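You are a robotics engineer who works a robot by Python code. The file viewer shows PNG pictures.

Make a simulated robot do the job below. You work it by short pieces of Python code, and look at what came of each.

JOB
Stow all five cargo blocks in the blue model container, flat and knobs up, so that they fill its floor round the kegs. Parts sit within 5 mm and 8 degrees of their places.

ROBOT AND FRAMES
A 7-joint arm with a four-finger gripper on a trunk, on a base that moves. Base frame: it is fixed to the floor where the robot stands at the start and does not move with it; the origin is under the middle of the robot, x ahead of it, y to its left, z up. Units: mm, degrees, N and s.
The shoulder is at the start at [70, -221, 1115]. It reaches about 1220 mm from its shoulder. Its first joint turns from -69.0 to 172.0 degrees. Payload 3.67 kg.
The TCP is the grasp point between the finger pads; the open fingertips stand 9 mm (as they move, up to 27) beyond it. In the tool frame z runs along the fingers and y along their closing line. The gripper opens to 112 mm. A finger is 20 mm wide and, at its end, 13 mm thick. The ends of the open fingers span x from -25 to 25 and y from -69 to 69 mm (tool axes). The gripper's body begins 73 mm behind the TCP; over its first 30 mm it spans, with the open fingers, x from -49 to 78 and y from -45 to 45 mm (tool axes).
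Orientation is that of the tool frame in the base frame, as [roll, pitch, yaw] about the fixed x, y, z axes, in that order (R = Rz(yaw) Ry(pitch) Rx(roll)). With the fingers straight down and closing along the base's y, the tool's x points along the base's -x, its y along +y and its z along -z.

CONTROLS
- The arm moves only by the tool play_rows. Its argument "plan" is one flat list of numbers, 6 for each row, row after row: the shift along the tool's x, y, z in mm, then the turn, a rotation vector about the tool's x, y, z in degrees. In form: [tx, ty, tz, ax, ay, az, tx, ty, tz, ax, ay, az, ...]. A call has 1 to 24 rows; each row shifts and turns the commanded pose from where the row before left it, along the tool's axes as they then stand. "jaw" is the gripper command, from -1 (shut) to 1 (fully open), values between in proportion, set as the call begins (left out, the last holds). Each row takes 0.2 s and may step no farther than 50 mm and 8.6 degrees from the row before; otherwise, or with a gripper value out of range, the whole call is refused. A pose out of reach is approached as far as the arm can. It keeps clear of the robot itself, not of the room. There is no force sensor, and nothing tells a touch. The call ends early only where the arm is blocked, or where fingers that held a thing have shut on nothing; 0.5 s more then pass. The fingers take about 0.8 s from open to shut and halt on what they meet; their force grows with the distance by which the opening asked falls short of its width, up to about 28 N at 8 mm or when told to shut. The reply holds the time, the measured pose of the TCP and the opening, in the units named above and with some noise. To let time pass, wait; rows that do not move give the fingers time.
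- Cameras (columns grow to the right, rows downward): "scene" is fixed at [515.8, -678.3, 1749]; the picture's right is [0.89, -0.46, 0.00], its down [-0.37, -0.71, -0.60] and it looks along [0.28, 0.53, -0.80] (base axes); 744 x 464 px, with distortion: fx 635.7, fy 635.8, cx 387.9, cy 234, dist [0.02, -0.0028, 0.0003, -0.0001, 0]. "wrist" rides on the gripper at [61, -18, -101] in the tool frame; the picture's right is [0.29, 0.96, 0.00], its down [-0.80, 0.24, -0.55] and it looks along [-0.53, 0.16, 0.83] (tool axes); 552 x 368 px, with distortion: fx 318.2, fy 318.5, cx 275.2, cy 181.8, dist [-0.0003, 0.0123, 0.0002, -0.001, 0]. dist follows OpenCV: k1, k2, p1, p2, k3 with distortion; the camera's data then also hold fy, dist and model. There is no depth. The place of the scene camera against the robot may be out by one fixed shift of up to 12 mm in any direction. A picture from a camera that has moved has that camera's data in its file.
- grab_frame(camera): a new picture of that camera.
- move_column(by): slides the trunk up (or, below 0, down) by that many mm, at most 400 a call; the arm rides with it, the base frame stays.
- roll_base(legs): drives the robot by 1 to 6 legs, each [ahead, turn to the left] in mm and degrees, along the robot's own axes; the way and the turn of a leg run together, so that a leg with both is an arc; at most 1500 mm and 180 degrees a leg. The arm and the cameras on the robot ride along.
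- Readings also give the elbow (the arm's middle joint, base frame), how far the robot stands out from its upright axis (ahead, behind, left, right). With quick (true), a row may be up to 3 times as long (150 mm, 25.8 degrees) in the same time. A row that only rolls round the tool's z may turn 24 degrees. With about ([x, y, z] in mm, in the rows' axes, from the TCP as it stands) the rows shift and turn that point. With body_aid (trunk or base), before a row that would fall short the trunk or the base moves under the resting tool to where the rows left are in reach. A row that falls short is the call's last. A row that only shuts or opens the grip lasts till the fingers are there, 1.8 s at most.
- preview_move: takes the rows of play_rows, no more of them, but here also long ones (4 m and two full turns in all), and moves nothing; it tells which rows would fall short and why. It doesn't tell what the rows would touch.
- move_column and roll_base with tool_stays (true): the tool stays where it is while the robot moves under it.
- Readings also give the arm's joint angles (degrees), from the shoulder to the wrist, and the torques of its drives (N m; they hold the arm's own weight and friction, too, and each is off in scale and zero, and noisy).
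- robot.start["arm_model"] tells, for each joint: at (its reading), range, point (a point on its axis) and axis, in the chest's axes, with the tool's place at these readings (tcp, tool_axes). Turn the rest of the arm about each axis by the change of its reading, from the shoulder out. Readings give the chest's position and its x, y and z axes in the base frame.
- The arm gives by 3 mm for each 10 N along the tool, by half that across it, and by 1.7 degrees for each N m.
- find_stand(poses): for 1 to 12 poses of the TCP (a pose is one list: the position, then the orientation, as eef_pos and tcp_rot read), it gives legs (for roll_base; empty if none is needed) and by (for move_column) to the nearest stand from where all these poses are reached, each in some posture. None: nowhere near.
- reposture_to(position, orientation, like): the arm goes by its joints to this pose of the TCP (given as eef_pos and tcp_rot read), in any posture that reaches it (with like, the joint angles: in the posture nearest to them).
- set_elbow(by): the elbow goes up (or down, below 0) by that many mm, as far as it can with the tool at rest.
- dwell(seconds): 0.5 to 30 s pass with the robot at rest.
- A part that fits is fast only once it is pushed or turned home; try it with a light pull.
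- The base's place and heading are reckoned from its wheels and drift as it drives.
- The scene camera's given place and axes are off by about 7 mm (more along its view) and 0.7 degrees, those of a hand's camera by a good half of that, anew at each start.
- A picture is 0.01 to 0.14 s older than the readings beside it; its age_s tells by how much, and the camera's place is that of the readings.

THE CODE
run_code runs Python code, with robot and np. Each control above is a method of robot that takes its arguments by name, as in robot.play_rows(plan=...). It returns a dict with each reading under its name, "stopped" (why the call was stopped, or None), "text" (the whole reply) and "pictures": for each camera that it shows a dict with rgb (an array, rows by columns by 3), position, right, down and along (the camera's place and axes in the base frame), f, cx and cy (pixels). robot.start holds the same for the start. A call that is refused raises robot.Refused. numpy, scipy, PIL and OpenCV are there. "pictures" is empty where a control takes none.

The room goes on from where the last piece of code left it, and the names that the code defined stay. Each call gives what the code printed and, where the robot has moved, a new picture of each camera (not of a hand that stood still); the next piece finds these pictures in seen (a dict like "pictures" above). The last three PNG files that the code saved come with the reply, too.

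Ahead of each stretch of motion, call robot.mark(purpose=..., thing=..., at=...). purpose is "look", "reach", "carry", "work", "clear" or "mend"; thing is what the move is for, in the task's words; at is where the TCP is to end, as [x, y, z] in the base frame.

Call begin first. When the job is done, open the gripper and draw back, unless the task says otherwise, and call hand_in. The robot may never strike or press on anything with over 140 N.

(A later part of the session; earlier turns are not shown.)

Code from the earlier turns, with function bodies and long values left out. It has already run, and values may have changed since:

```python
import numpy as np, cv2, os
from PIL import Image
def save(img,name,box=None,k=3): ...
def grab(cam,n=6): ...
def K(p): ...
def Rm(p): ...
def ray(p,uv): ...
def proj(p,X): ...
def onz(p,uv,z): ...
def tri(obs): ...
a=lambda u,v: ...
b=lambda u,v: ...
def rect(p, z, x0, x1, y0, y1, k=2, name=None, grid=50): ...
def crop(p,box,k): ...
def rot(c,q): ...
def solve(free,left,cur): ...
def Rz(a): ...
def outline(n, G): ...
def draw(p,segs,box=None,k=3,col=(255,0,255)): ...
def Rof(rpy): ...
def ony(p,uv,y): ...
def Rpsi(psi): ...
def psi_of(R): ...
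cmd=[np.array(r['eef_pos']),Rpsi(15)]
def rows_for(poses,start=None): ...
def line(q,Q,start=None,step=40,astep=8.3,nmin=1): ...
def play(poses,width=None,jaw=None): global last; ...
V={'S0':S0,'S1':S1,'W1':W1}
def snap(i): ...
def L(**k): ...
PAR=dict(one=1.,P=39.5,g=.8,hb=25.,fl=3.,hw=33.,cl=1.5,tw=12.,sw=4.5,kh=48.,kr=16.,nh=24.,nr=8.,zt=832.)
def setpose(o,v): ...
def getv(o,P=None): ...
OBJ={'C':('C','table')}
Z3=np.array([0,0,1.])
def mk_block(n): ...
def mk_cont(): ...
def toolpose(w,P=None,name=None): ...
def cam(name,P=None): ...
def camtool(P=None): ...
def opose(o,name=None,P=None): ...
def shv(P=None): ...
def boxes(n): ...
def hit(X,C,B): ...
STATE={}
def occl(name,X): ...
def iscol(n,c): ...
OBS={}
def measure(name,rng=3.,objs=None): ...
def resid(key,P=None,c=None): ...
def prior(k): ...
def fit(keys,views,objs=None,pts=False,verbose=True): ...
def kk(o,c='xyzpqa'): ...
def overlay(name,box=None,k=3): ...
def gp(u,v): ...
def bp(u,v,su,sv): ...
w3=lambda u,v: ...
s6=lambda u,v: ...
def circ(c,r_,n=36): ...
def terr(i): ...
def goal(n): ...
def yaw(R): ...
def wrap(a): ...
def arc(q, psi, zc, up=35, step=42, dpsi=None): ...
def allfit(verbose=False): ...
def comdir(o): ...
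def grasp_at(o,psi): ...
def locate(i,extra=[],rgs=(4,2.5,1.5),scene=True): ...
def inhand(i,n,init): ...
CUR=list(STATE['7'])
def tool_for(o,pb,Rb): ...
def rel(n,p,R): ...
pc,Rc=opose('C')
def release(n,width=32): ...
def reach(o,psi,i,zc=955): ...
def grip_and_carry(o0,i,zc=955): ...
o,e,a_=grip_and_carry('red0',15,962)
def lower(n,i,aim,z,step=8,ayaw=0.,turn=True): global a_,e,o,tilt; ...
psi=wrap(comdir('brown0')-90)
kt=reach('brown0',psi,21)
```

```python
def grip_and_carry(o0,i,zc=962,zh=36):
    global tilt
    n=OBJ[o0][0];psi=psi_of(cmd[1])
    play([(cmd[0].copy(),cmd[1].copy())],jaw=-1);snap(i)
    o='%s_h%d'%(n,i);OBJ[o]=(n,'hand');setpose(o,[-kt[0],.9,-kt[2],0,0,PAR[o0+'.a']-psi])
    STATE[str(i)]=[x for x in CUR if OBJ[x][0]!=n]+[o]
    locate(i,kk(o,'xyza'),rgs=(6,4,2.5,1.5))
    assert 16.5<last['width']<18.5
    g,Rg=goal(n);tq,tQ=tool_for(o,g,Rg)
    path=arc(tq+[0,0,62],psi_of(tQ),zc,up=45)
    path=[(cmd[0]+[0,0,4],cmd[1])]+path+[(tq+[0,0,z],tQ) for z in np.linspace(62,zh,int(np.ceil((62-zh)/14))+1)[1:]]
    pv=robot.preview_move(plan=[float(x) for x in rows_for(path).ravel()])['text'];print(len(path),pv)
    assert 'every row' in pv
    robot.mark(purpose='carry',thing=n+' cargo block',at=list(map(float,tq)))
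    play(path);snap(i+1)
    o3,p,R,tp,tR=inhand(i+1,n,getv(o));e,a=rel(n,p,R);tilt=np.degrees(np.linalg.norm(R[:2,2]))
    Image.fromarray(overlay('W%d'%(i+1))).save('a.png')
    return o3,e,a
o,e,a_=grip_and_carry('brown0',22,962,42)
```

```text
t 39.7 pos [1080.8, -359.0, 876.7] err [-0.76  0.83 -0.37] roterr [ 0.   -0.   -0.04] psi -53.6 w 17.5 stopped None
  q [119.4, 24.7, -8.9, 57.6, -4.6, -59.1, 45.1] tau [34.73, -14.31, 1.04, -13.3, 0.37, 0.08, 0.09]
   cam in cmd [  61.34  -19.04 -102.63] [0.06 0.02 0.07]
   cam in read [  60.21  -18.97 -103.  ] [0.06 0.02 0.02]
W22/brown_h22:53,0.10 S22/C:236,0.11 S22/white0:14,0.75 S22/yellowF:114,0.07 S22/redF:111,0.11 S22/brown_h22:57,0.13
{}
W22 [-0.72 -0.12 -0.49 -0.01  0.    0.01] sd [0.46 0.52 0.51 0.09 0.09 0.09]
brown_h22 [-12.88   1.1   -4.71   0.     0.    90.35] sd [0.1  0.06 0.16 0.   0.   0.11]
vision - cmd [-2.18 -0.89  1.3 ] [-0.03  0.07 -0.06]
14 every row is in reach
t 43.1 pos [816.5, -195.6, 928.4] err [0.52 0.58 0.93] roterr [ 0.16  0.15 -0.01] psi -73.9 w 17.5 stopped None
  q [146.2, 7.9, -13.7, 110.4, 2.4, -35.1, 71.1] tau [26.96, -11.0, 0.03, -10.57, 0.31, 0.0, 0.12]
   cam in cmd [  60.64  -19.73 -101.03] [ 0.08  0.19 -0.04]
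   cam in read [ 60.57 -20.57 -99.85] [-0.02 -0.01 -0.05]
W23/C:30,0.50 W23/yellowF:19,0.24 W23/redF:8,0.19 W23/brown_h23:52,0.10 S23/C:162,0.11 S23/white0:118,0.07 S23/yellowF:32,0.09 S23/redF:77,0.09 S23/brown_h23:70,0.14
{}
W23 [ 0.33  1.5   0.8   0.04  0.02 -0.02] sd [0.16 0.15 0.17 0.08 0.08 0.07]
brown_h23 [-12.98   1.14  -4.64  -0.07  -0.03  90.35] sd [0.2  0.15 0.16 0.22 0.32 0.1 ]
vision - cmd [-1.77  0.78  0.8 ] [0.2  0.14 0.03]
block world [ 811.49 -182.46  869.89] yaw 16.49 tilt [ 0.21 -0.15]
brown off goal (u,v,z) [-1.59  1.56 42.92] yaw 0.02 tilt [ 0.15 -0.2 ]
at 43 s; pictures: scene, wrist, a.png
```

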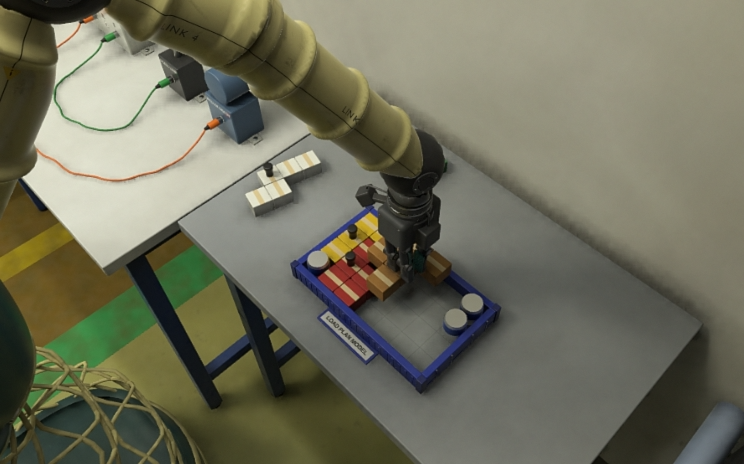

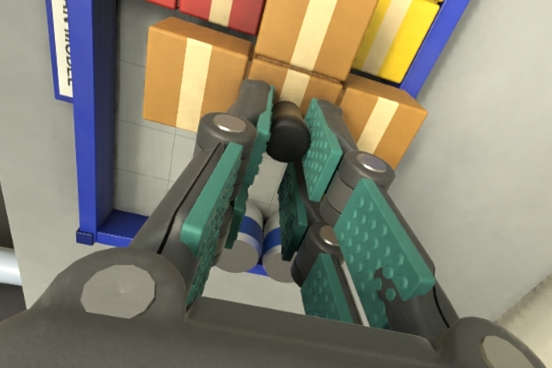

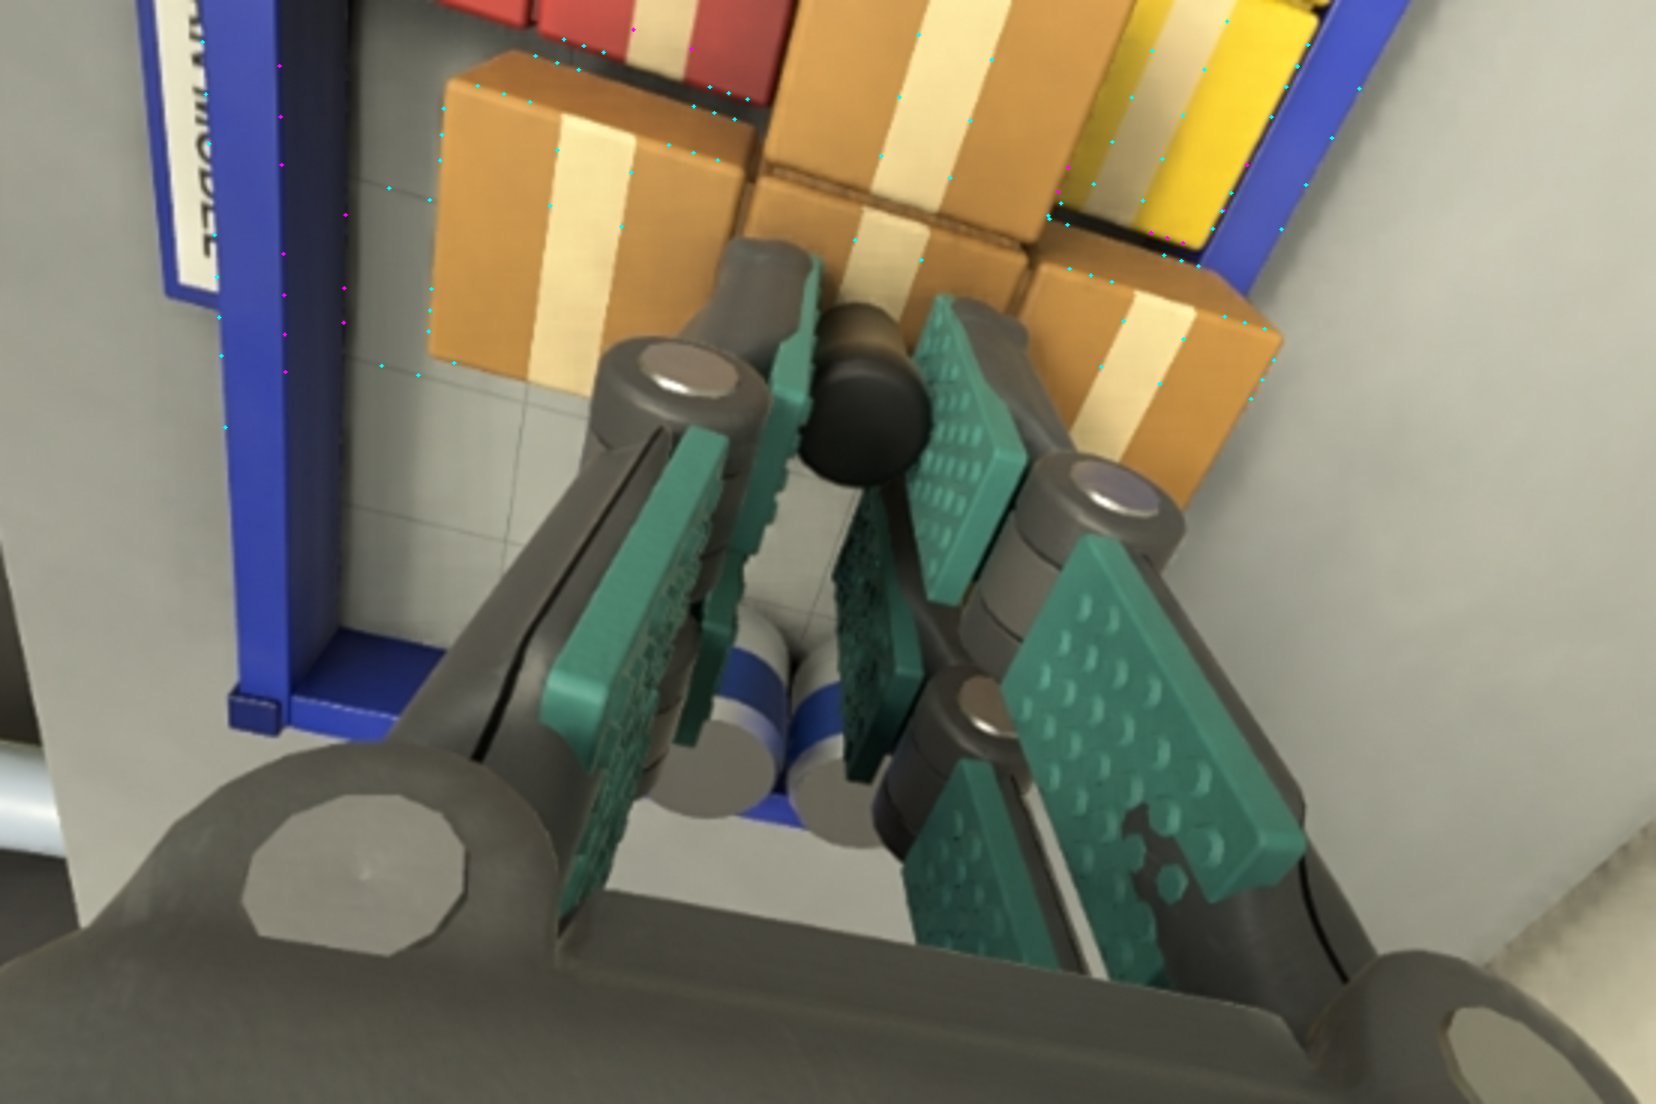

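```python
lower('brown',24,(-.6,0),33,step=6)
if -1.7<e[0]<.5 and e[1]<1.3 and tilt<1.2:
    lower('brown',25,e[:2],20,step=5,turn=False)
    if e[2]<23 and tilt<1.5: lower('brown',26,(.6,.7),-.5,step=7,turn=False)
```

```text
t 44.0 pos [818.1, -197.6, 916.6] err [ 0.72 -0.2  -0.95] roterr [ 0.16  0.15 -0.01] psi -73.9 w 17.5 stopped None
  q [145.2, 8.2, -13.7, 110.2, 2.5, -34.3, 70.9] tau [27.73, -11.87, 0.07, -10.49, 0.28, -0.01, 0.07]
   cam in cmd [  60.52  -18.2  -100.05] [ 0.07  0.2  -0.01]
   cam in read [  61.27  -19.02 -100.75] [-0.03 -0.   -0.03]
W24/C:30,0.39 W24/yellowF:18,0.31 W24/redF:8,0.11 W24/brown_h24:52,0.11 S24/C:154,0.12 S24/white0:117,0.07 S24/yellowF:29,0.09 S24/redF:76,0.10 S24/brown_h24:71,0.15
{}
W24 [-0.39  0.97  0.51 -0.    0.04  0.01] sd [0.14 0.14 0.17 0.08 0.08 0.07]
brown_h24 [-13.02   1.17  -4.64  -0.11  -0.11  90.36] sd [0.21 0.15 0.17 0.23 0.33 0.11]
vision - cmd [-1.01  0.56 -0.47] [0.17 0.16 0.03]
block world [ 813.64 -183.97  858.69] yaw 16.50 tilt [ 0.24 -0.03]
brown off goal (u,v,z) [ 0.04 -0.49 31.72] yaw 0.03 tilt [ 0.22 -0.1 ]
t 45.0 pos [814.7, -197.0, 905.9] err [-2.68  0.4   0.08] roterr [ 0.16  0.15 -0.01] psi -73.9 w 17.5 stopped None
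  q [144.2, 8.4, -13.6, 110.4, 2.6, -33.1, 70.7] tau [27.36, -11.96, 0.55, -10.79, 0.31, 0.23, 0.14]
   cam in cmd [  58.84  -19.93 -101.38] [ 0.04  0.16 -0.01]
   cam in read [  58.06  -17.66 -101.07] [-0.06 -0.04 -0.03]
W25/C:29,0.32 W25/yellowF:14,0.11 W25/redF:1,1.12 W25/brown_h25:47,0.28 S25/C:150,0.12 S25/white0:117,0.07 S25/yellowF:27,0.09 S25/redF:77,0.09 S25/brown_h25:68,0.40
{}
W25 [ 0.19  0.98 -0.27  0.02 -0.01  0.01] sd [0.15 0.3  0.15 0.08 0.08 0.08]
brown_h25 [-14.87   1.67  -4.19  -0.66  -1.78  90.82] sd [0.48 0.19 0.2  0.26 0.59 0.17]
vision - cmd [-1.56 -1.57  0.13] [0.16 0.07 0.03]
block world [ 813.08 -185.84  848.03] yaw 16.95 tilt [0.22 1.73]
brown off goal (u,v,z) [-1.03 -2.13 21.07] yaw 0.49 tilt [0.7 1.6]
at 45 s; pictures: scene, wrist, a.png
```

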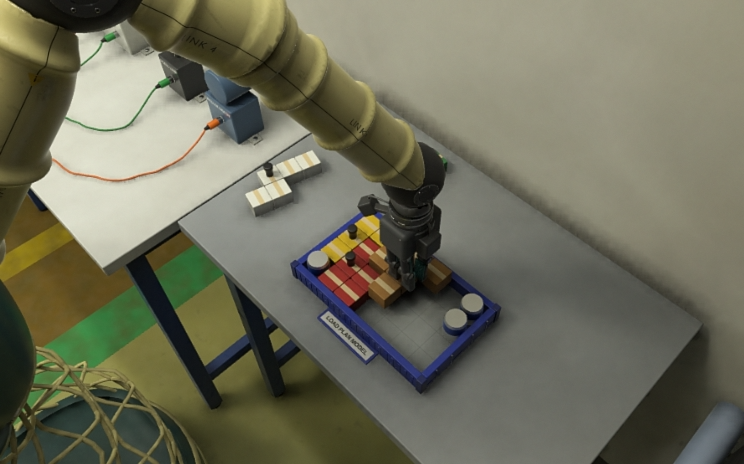

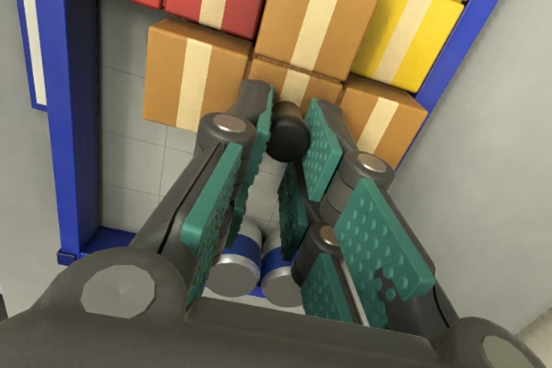

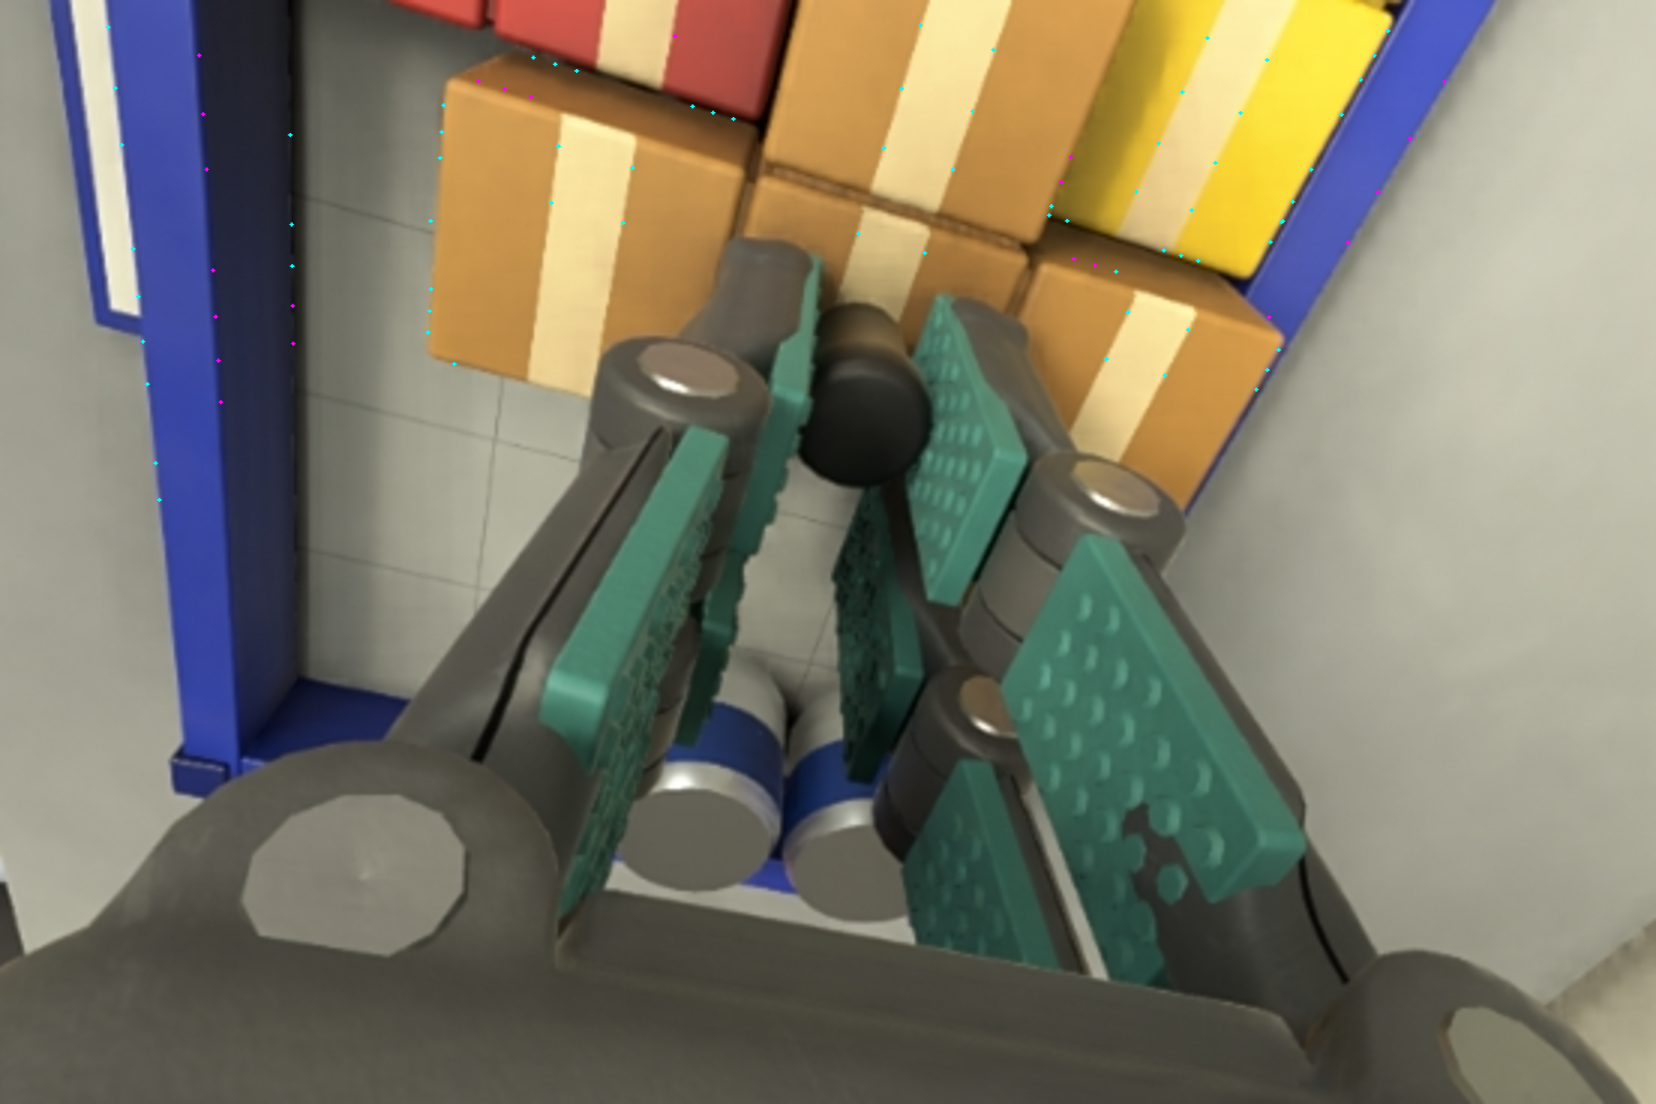

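```python
def inhand(i,n,init):
    o='%s_h%d'%(n,i);OBJ[o]=(n,'hand');w='W%d'%i
    STATE[str(i)]=[x for x in CUR if OBJ[x][0]!=n]+[o]
    tp0,_=toolpose(V[w]);best=None
    for st in(V[w]['cmd'][0]+[-1.2,0,.5],tp0,V[w]['read'][0],V[w]['cmd'][0]+[-1.2,1.2,.5],V[w]['cmd'][0]+[-1.2,-1.2,.5]):
        setpose(o,init);setpose(w,np.r_[st-tp0,0,0,0]);vs=[w,'S%d'%i]
        for rg,ex in((2.5,[]),(2,kk(o)),(1.5,kk(o))):
            for v in vs: measure(v,rg)
            fit(kk(w)+ex,vs,verbose=False)
        sc_=sum((np.abs(resid(k))<.4).sum() for k in OBS if k[0]==w or k[1]==o)
        if best is None or sc_>best[0]: best=(sc_,getv(o),getv(w))
    setpose(o,best[1]);setpose(w,best[2])
    tp,tR=locate(i,kk(o),rgs=(1.5,));p,R=opose(o,w);return o,p,R,tp,tR
o,p,R,tp,tR=inhand(25,'brown',getv('brown_h24'));e,a_=rel('brown',p,R)
```

```text
W25/C:29,0.36 W25/yellowF:21,0.17 W25/redF:8,0.91 W25/brown_h25:47,0.15 S25/C:150,0.12 S25/white0:117,0.07 S25/yellowF:27,0.09 S25/redF:77,0.09 S25/brown_h25:66,0.15
{}
W25 [-0.34  3.04 -0.3   0.04  0.04  0.03] sd [0.14 0.13 0.14 0.08 0.08 0.06]
brown_h25 [-13.22   1.24  -4.62  -0.18  -0.7   90.37] sd [0.25 0.15 0.18 0.23 0.49 0.13]
vision - cmd [-2.09  0.48  0.09] [0.18 0.12 0.05]
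brown off goal (u,v,z) [-0.98 -0.61 20.58] yaw 0.06 tilt [0.25 0.49]
at 45 s; pictures: none, as the robot has not moved
```

```python
setpose(o,getv('brown_h24'))
lower('brown',26,(.3,.5),-.5,step=7,turn=False)
```

```text
t 46.1 pos [817.3, -196.2, 884.9] err [-0.99 -0.23  0.16] roterr [ 0.16  0.15 -0.01] psi -73.9 w 17.5 stopped None
  q [142.2, 8.7, -13.2, 110.2, 2.9, -31.4, 70.6] tau [27.98, -11.95, -0.15, -9.87, 0.39, 0.17, 0.22]
   cam in cmd [  59.6   -18.69 -102.06] [ 0.1   0.28 -0.14]
   cam in read [  59.89  -17.86 -101.66] [ 0.    0.08 -0.15]
W26/C:31,0.31 W26/yellowF:25,0.12 W26/redF:10,0.50 W26/brown_h26:42,0.12 S26/C:152,0.12 S26/white0:117,0.08 S26/yellowF:27,0.08 S26/redF:81,0.11 S26/brown_h26:68,0.13
{}
W26 [-0.59  1.81 -0.43 -0.04  0.04 -0.05] sd [0.12 0.09 0.14 0.08 0.08 0.06]
brown_h26 [-13.23   1.19  -4.7   -0.1   -0.94  90.33] sd [0.25 0.15 0.18 0.22 0.52 0.12]
vision - cmd [-1.4   0.56  0.51] [0.2  0.22 0.09]
brown off goal (u,v,z) [ 0.92  0.2  -0.15] yaw 0.07 tilt [0.25 0.69]
at 46 s; pictures: scene, wrist, a.png
```

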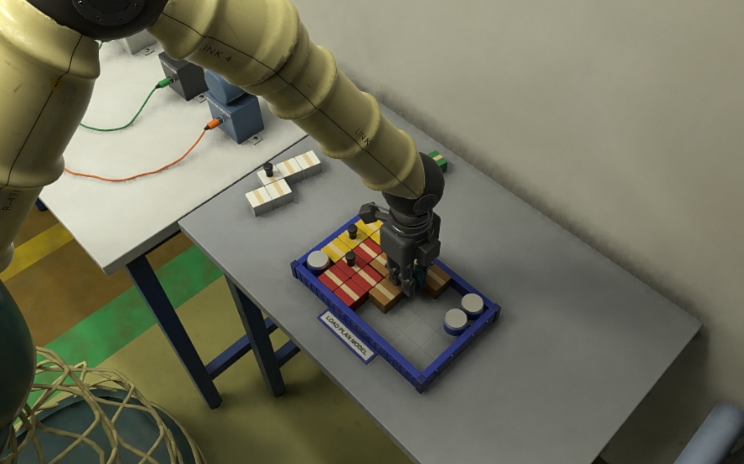

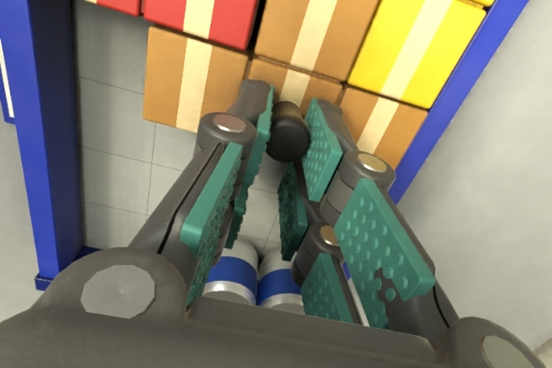

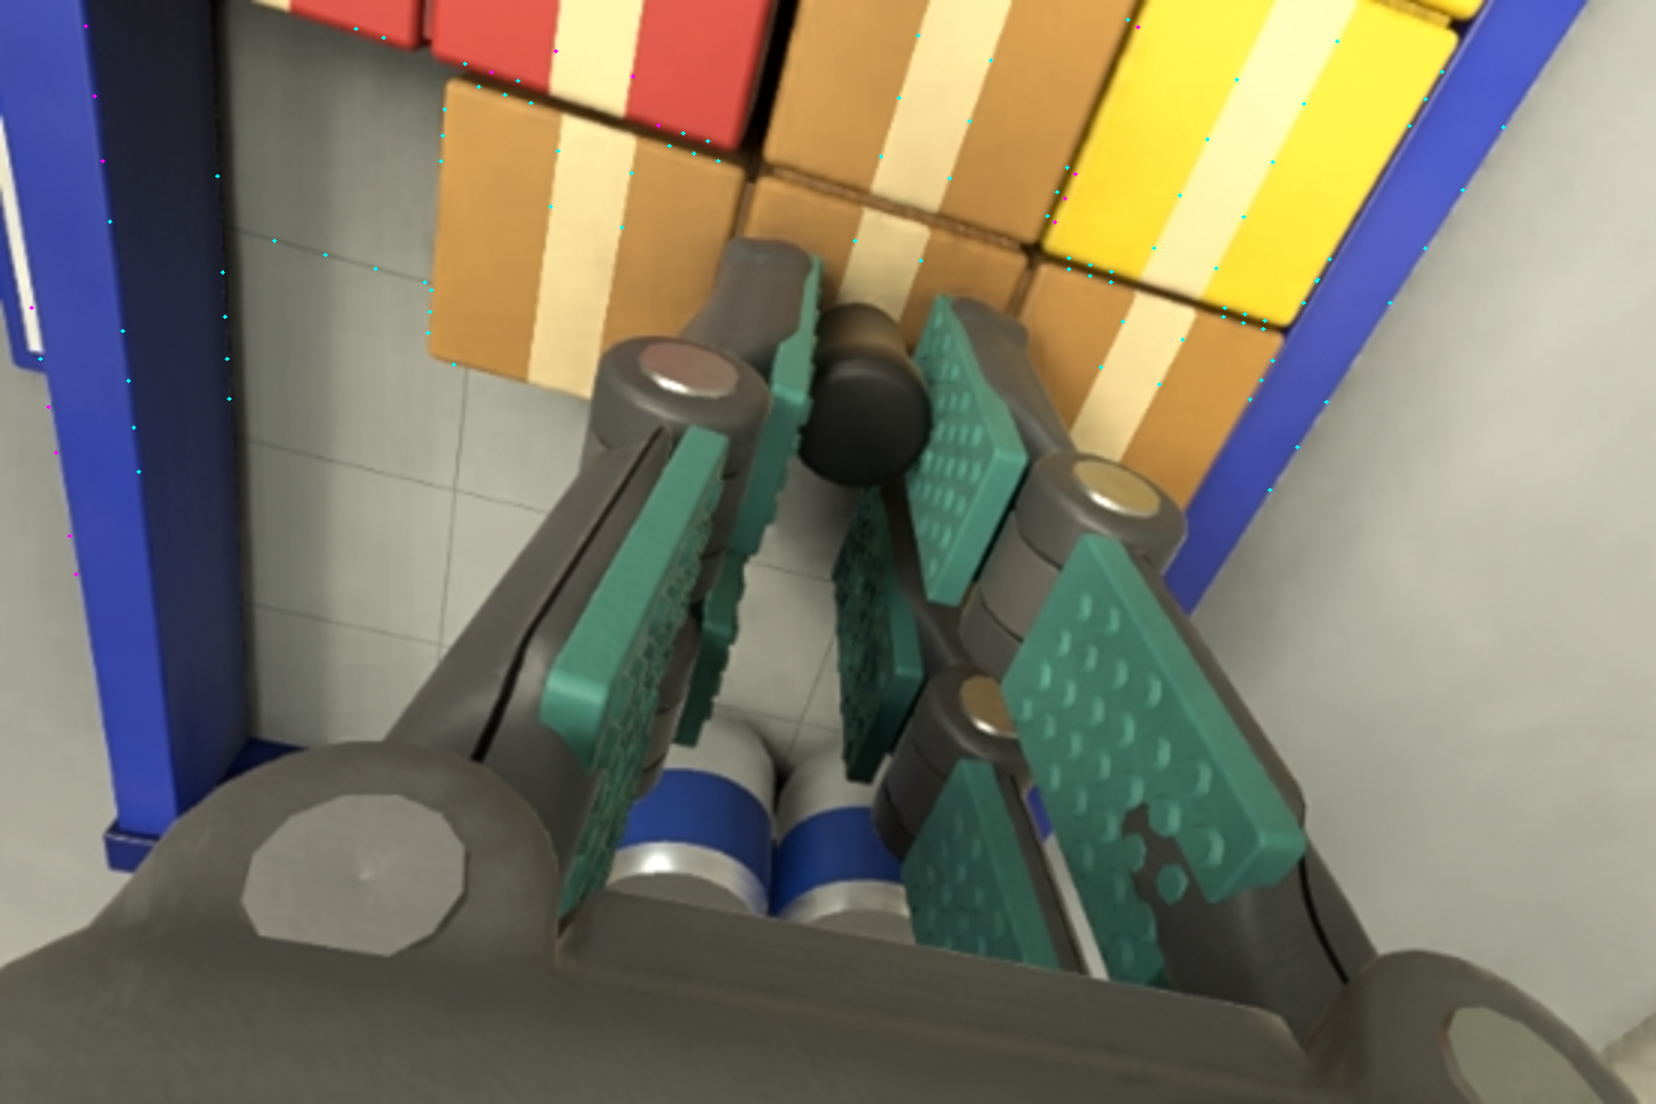

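```python
nrm=Rc[:,0]
print('table back edge',onz(cam('W3'),[w3(135,100),w3(200,440)],PAR['zt'])@nrm,'gap far side',onz(cam('W3'),[w3(103,0),w3(120,100)],PAR['zt'])@nrm,onz(cam('S0'),[(366,96),(703,326)],PAR['zt'])@nrm)
print('green tcp',grasp_at('green0',6.64)@nrm)
def boxsegs(lo,hi,tp,tR):
    import itertools
    C=[np.array(c) for c in itertools.product(*zip(lo,hi))];return[(tp+tR@a,tp+tR@b) for a,b in itertools.combinations(C,2) if (a!=b).sum()==1]
ims=[]
for i,box in((20,(290,110,430,290)),(26,(340,130,480,310)),(21,(550,150,690,330))):
    tp,tR=toolpose(V['W%d'%i],None,'W%d'%i)
    ims.append(draw(cam('S%d'%i),boxsegs([-50,-22,-140],[-30,22,-90],tp,tR)+circ(tp+Z3*221,45),box,4))
Image.fromarray(np.hstack(ims)).save('a.png')
```

```text
table back edge [1036.23 1034.7 ] gap far side [1038.95 1039.37] [1026.47 1029.47]
green tcp 952.9536515338675
at 46 s; pictures: a.png
```

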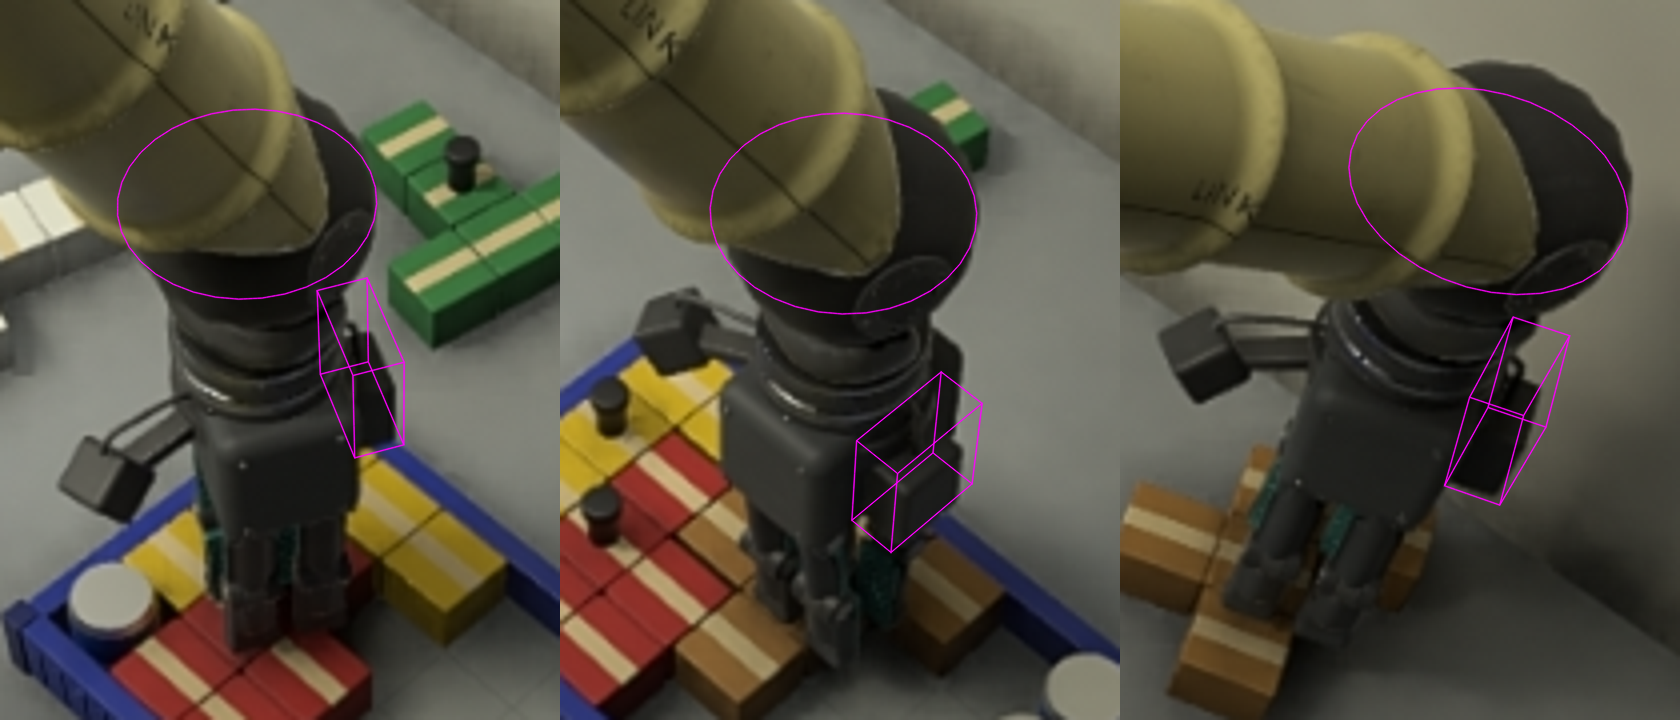

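```python
release('brown')
psi=wrap(comdir('green0')+90)
kt=reach('green0',psi,27)
```

```text
t 46.7 pos [817.4, -196.3, 885.3] err [-0.89 -0.33  0.56] roterr [ 0.19  0.06 -0.01] psi -73.9 w 31.8 stopped None
  q [142.2, 8.6, -13.2, 110.2, 2.9, -31.4, 70.6] tau [27.69, -11.3, -0.23, -8.8, 0.3, 0.31, 0.07]
15 every row is in reach [974.22  65.9  877.07] 6.636595208102278
t 50.2 pos [973.8, 65.3, 876.5] err [-0.42 -0.6  -0.57] roterr [ 0.19  0.12 -0.14] psi 6.5 w 31.8 stopped None
  q [124.5, 6.4, 13.5, 77.0, -19.0, -50.2, 23.4] tau [37.0, -2.25, 4.21, -12.02, 0.28, 0.27, 0.15]
   cam in cmd [  61.91  -19.68 -100.73] [-0.15 -0.05  0.04]
   cam in read [  61.55  -18.92 -101.26] [ 0.05 -0.15 -0.1 ]
W27/green0:42,0.12 S27/C:185,0.11 S27/white0:103,0.07 S27/green0:107,0.10 S27/yellowF:102,0.06 S27/redF:102,0.11 S27/brownF:143,0.07
{}
W27 [-1.39  0.68  0.92  0.02  0.03 -0.01] sd [0.13 0.1  0.22 0.09 0.09 0.08]
brownF [ 814.65 -182.58    0.      0.      0.     16.46] sd [0.15 0.23 0.   0.   0.   0.23]
vision - cmd [-1.88 -1.25  0.95] [ 0.18  0.   -0.05]
knob top in tool [12.99  0.99  4.94]
yellow off goal (u,v,z) [0.73 0.3  0.  ] yaw -0.29 tilt [0. 0.]
red off goal (u,v,z) [-0.64  0.66  0.  ] yaw -0.13 tilt [0. 0.]
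brown off goal (u,v,z) [1.4  0.54 0.  ] yaw 0.00 tilt [0. 0.]
at 50 s; pictures: scene, wrist, a.png, b.png
```

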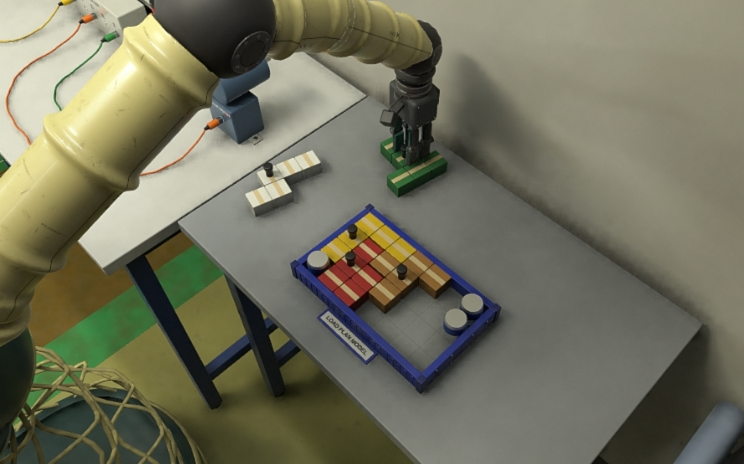

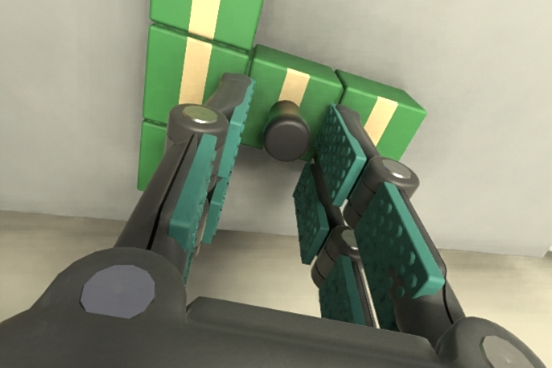

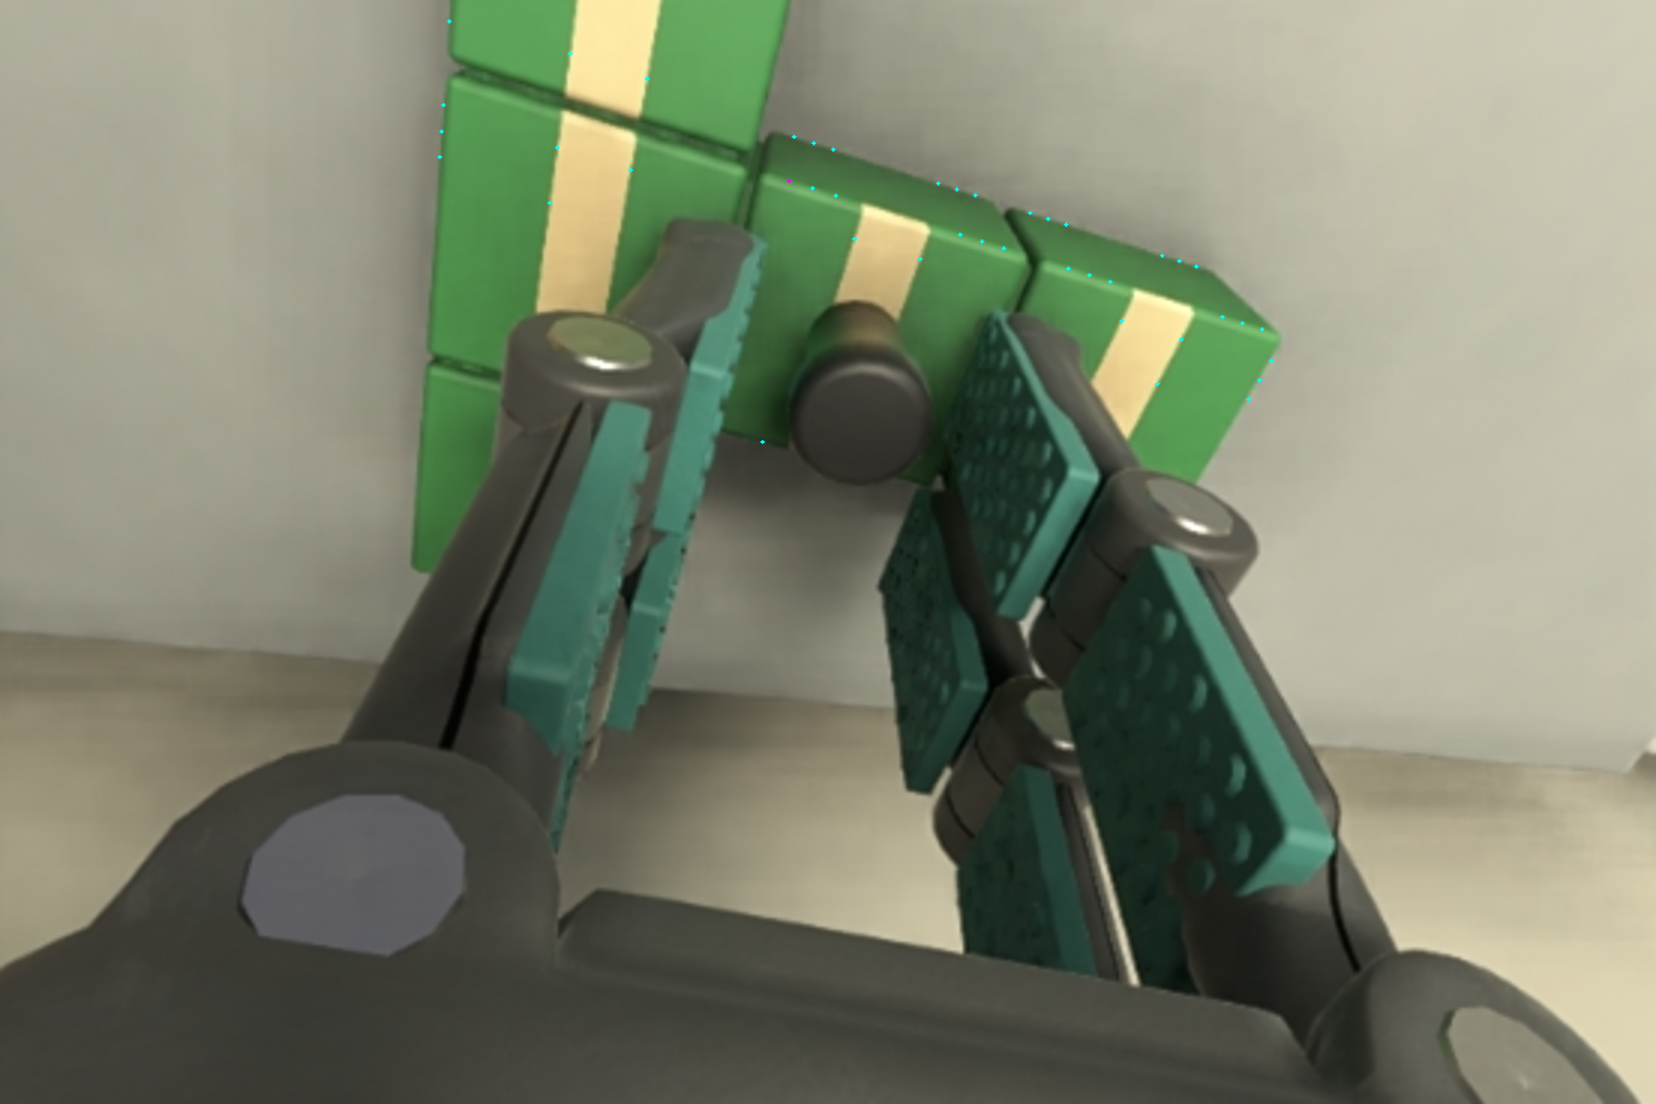

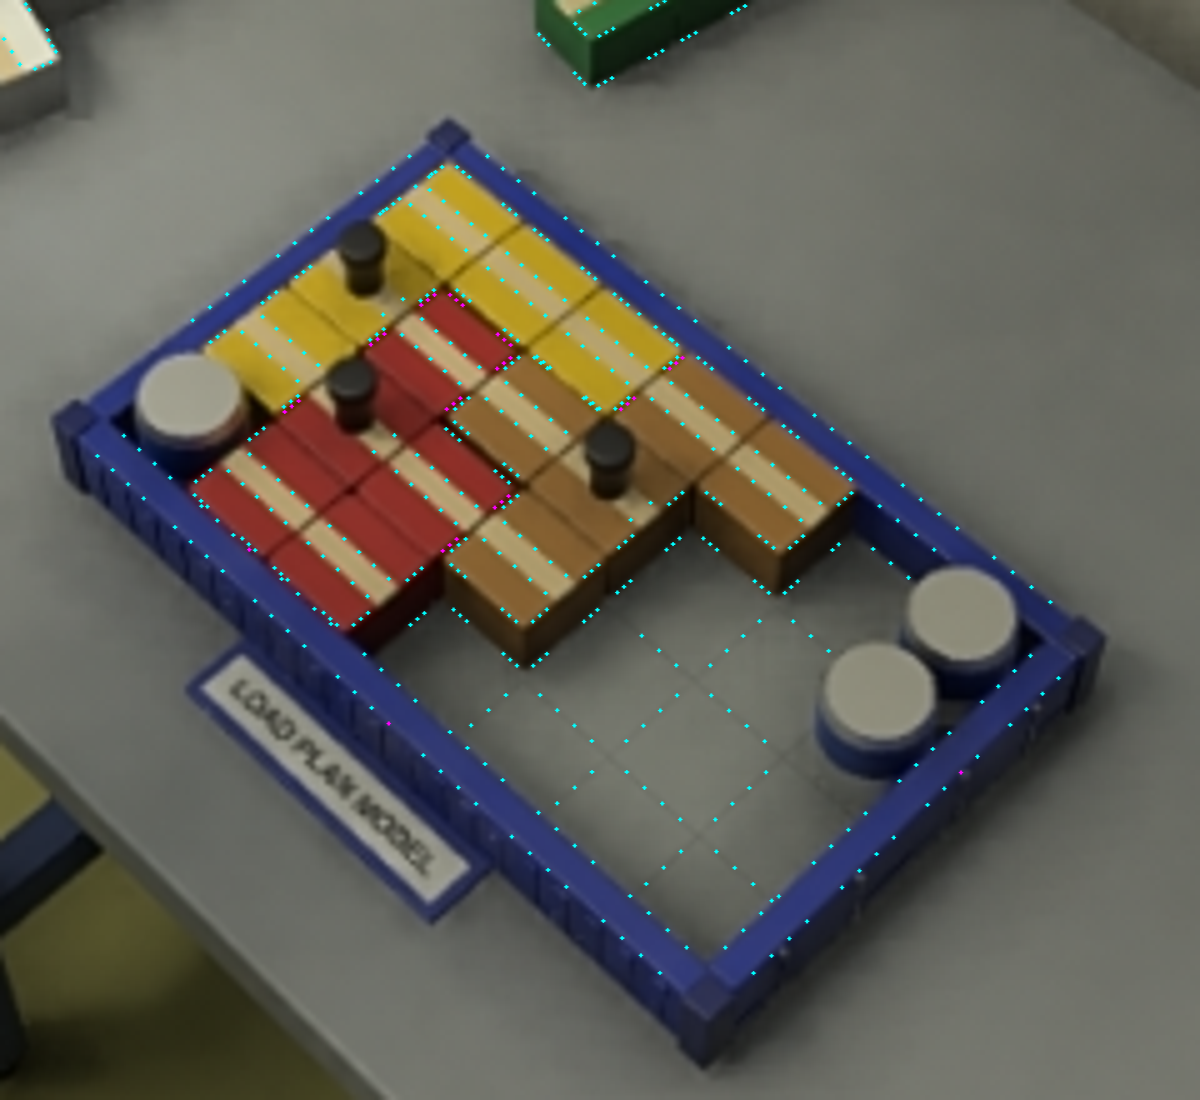

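```python
_tf=tool_for
BIAS=np.array([2.3,-.2,0])
def tool_for(o,pb,Rb):
    q,Q=_tf(o,pb,Rb);return q+BIAS,Q
o,e,a_=grip_and_carry('green0',28,970,37)
```

```text
t 50.7 pos [974.0, 65.1, 876.3] err [-0.22 -0.8  -0.77] roterr [ 0.09  0.11 -0.14] psi 6.5 w 17.3 stopped None
  q [124.6, 6.3, 13.5, 77.0, -19.0, -50.3, 23.4] tau [36.91, -2.42, 4.03, -13.02, 0.27, -0.08, 0.25]
   cam in cmd [  61.81  -19.69 -100.53] [-0.07 -0.06  0.06]
   cam in read [  61.63  -18.89 -101.23] [ 0.03 -0.16 -0.08]
W28/green_h28:48,0.10 S28/C:185,0.10 S28/white0:104,0.07 S28/yellowF:102,0.06 S28/redF:102,0.11 S28/brownF:143,0.07 S28/green_h28:115,0.09
{}
W28 [-0.87  1.04  0.39  0.    0.02 -0.02] sd [0.39 0.38 0.47 0.09 0.09 0.09]
green_h28 [-13.11   1.01  -4.73   0.     0.     0.16] sd [0.12 0.06 0.19 0.   0.   0.15]
vision - cmd [-1.22 -1.04  0.2 ] [ 0.08 -0.03 -0.07]
16 every row is in reach
t 54.4 pos [790.3, -246.0, 923.4] err [-1.15  0.26  0.92] roterr [-0.29 -0.08  0.1 ] psi -73.6 w 17.3 stopped None
  q [148.2, 11.0, -17.2, 113.8, -0.3, -32.7, 68.6] tau [25.23, -15.08, 0.42, -10.05, 0.35, 0.1, 0.1]
   cam in cmd [  61.4   -20.54 -101.12] [ 0.18 -0.21  0.  ]
   cam in read [  60.33  -19.41 -100.52] [0.18 0.09 0.1 ]
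W29/C:10,0.22 W29/yellowF:5,0.79 W29/brownF:57,0.21 W29/green_h29:44,0.11 S29/C:110,0.19 S29/white0:102,0.07 S29/yellowF:21,0.08 S29/redF:47,0.09 S29/brownF:10,0.04 S29/green_h29:92,0.14
{}
W29 [ 0.83  1.58 -0.38  0.03  0.01 -0.02] sd [0.15 0.14 0.22 0.08 0.08 0.06]
green_h29 [-13.19   1.28  -4.8   -0.34  -0.1    0.3 ] sd [0.21 0.18 0.16 0.26 0.32 0.14]
vision - cmd [-2.28  0.59  0.11] [-0.22  0.13 -0.02]
green off goal (u,v,z) [-0.1   0.17 36.99] yaw 0.12 tilt [0.53 0.28]
at 54 s; pictures: scene, wrist, a.png
```

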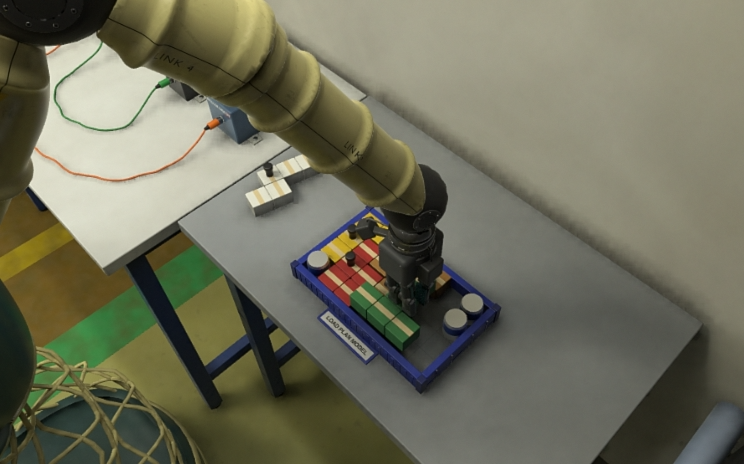

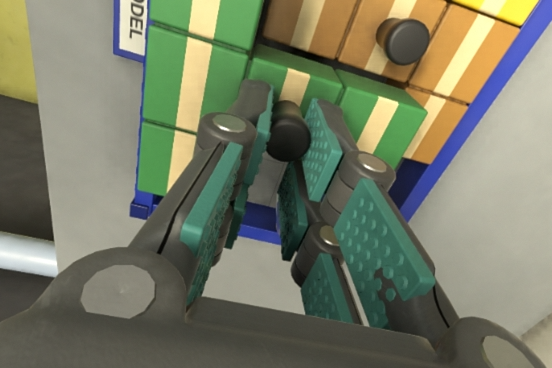

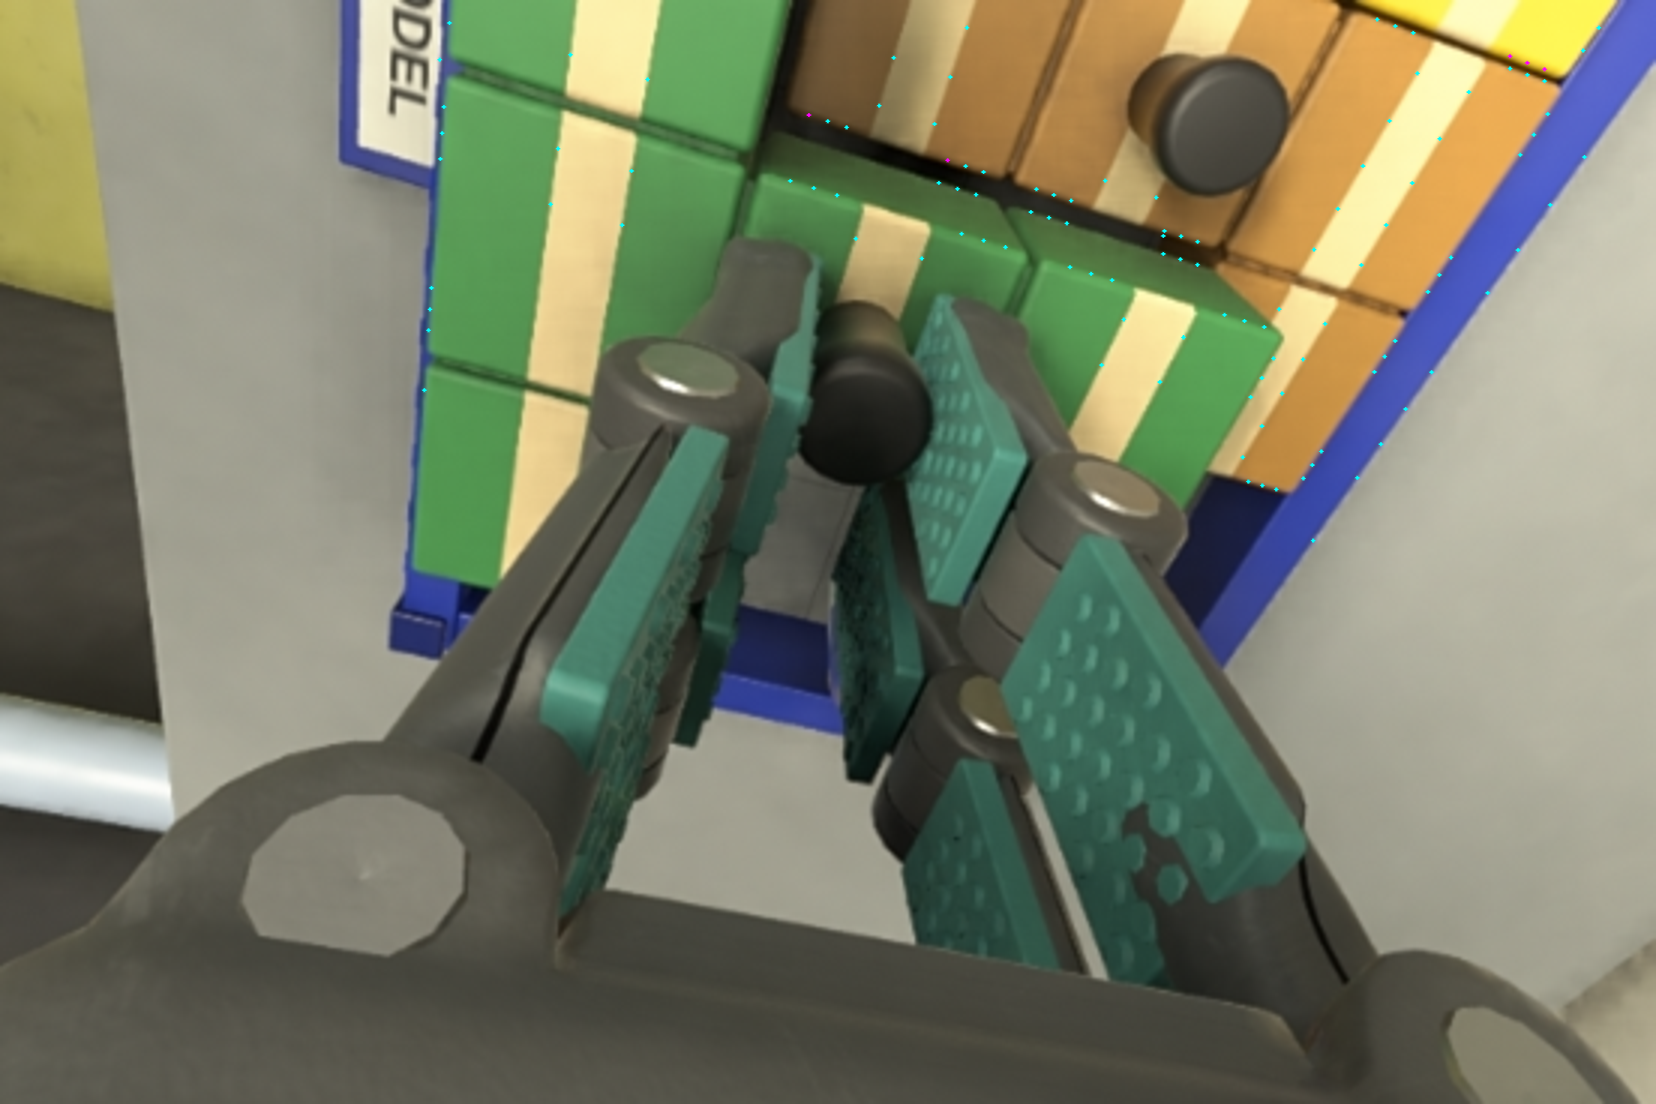

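```python
lower('green',30,(.9,.2),21,step=5.5,turn=False)
if e[2]<23.5 and tilt<1.5: lower('green',31,(0,.8),-.5,step=7.5,turn=False)
```

```text
t 55.3 pos [791.6, -246.1, 906.3] err [-0.8  -0.15 -0.2 ] roterr [-0.22  0.04  0.1 ] psi -73.6 w 17.3 stopped None
  q [146.7, 11.4, -17.0, 113.7, -0.1, -31.3, 68.4] tau [25.69, -14.31, 0.29, -9.92, 0.34, 0.15, 0.1]
   cam in cmd [  61.05  -19.03 -100.5 ] [ 0.19 -0.22 -0.11]
   cam in read [  60.64  -18.29 -100.88] [ 0.09 -0.02 -0.02]
W30/C:14,0.15 W30/brownF:61,0.13 W30/green_h30:36,0.11 S30/C:109,0.24 S30/white0:99,0.08 S30/yellowF:22,0.09 S30/redF:53,0.09 S30/brownF:3,0.11 S30/green_h30:74,0.15 W30/yellowF:4,0.60
{}
W30 [-0.29  1.29  0.46  0.    0.02 -0.06] sd [0.12 0.11 0.15 0.08 0.07 0.06]
green_h30 [-13.25   1.26  -4.75  -0.31  -0.14   0.23] sd [0.24 0.18 0.18 0.27 0.47 0.15]
vision - cmd [-1.75  0.45  0.34] [-0.26  0.14  0.05]
green off goal (u,v,z) [ 1.33 -0.09 21.27] yaw 0.12 tilt [0.52 0.35]
t 56.1 pos [789.6, -246.4, 884.4] err [-1.27 -0.92 -0.32] roterr [-0.12  0.07  0.1 ] psi -73.6 w 17.3 stopped None
  q [144.8, 11.8, -16.6, 114.0, 0.1, -29.1, 68.2] tau [24.93, -14.31, -0.05, -10.24, 0.3, 0.52, 0.17]
   cam in cmd [  62.58  -19.9  -101.28] [ 0.15 -0.13 -0.13]
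   cam in read [  62.96  -18.5  -101.68] [ 0.05 -0.03 -0.03]
W31/C:13,0.77 W31/brownF:58,0.12 W31/green_h31:33,0.13 S31/C:115,0.23 S31/white0:91,0.08 S31/yellowF:20,0.07 S31/redF:51,0.11 S31/brownF:9,0.24 S31/green_h31:66,0.15 W31/yellowF:1,0.52
{}
W31 [-0.    0.17  0.08 -0.02  0.01 -0.01] sd [0.11 0.08 0.18 0.08 0.07 0.06]
green_h31 [-13.93   1.47  -4.69  -0.37  -0.14   0.32] sd [0.26 0.18 0.17 0.26 0.49 0.17]
vision - cmd [-2.69  0.74  0.65] [-0.18  0.12  0.12]
green off goal (u,v,z) [-0.64  2.09 -0.11] yaw 0.28 tilt [0.53 0.28]
at 56 s; pictures: scene, wrist, a.png
```

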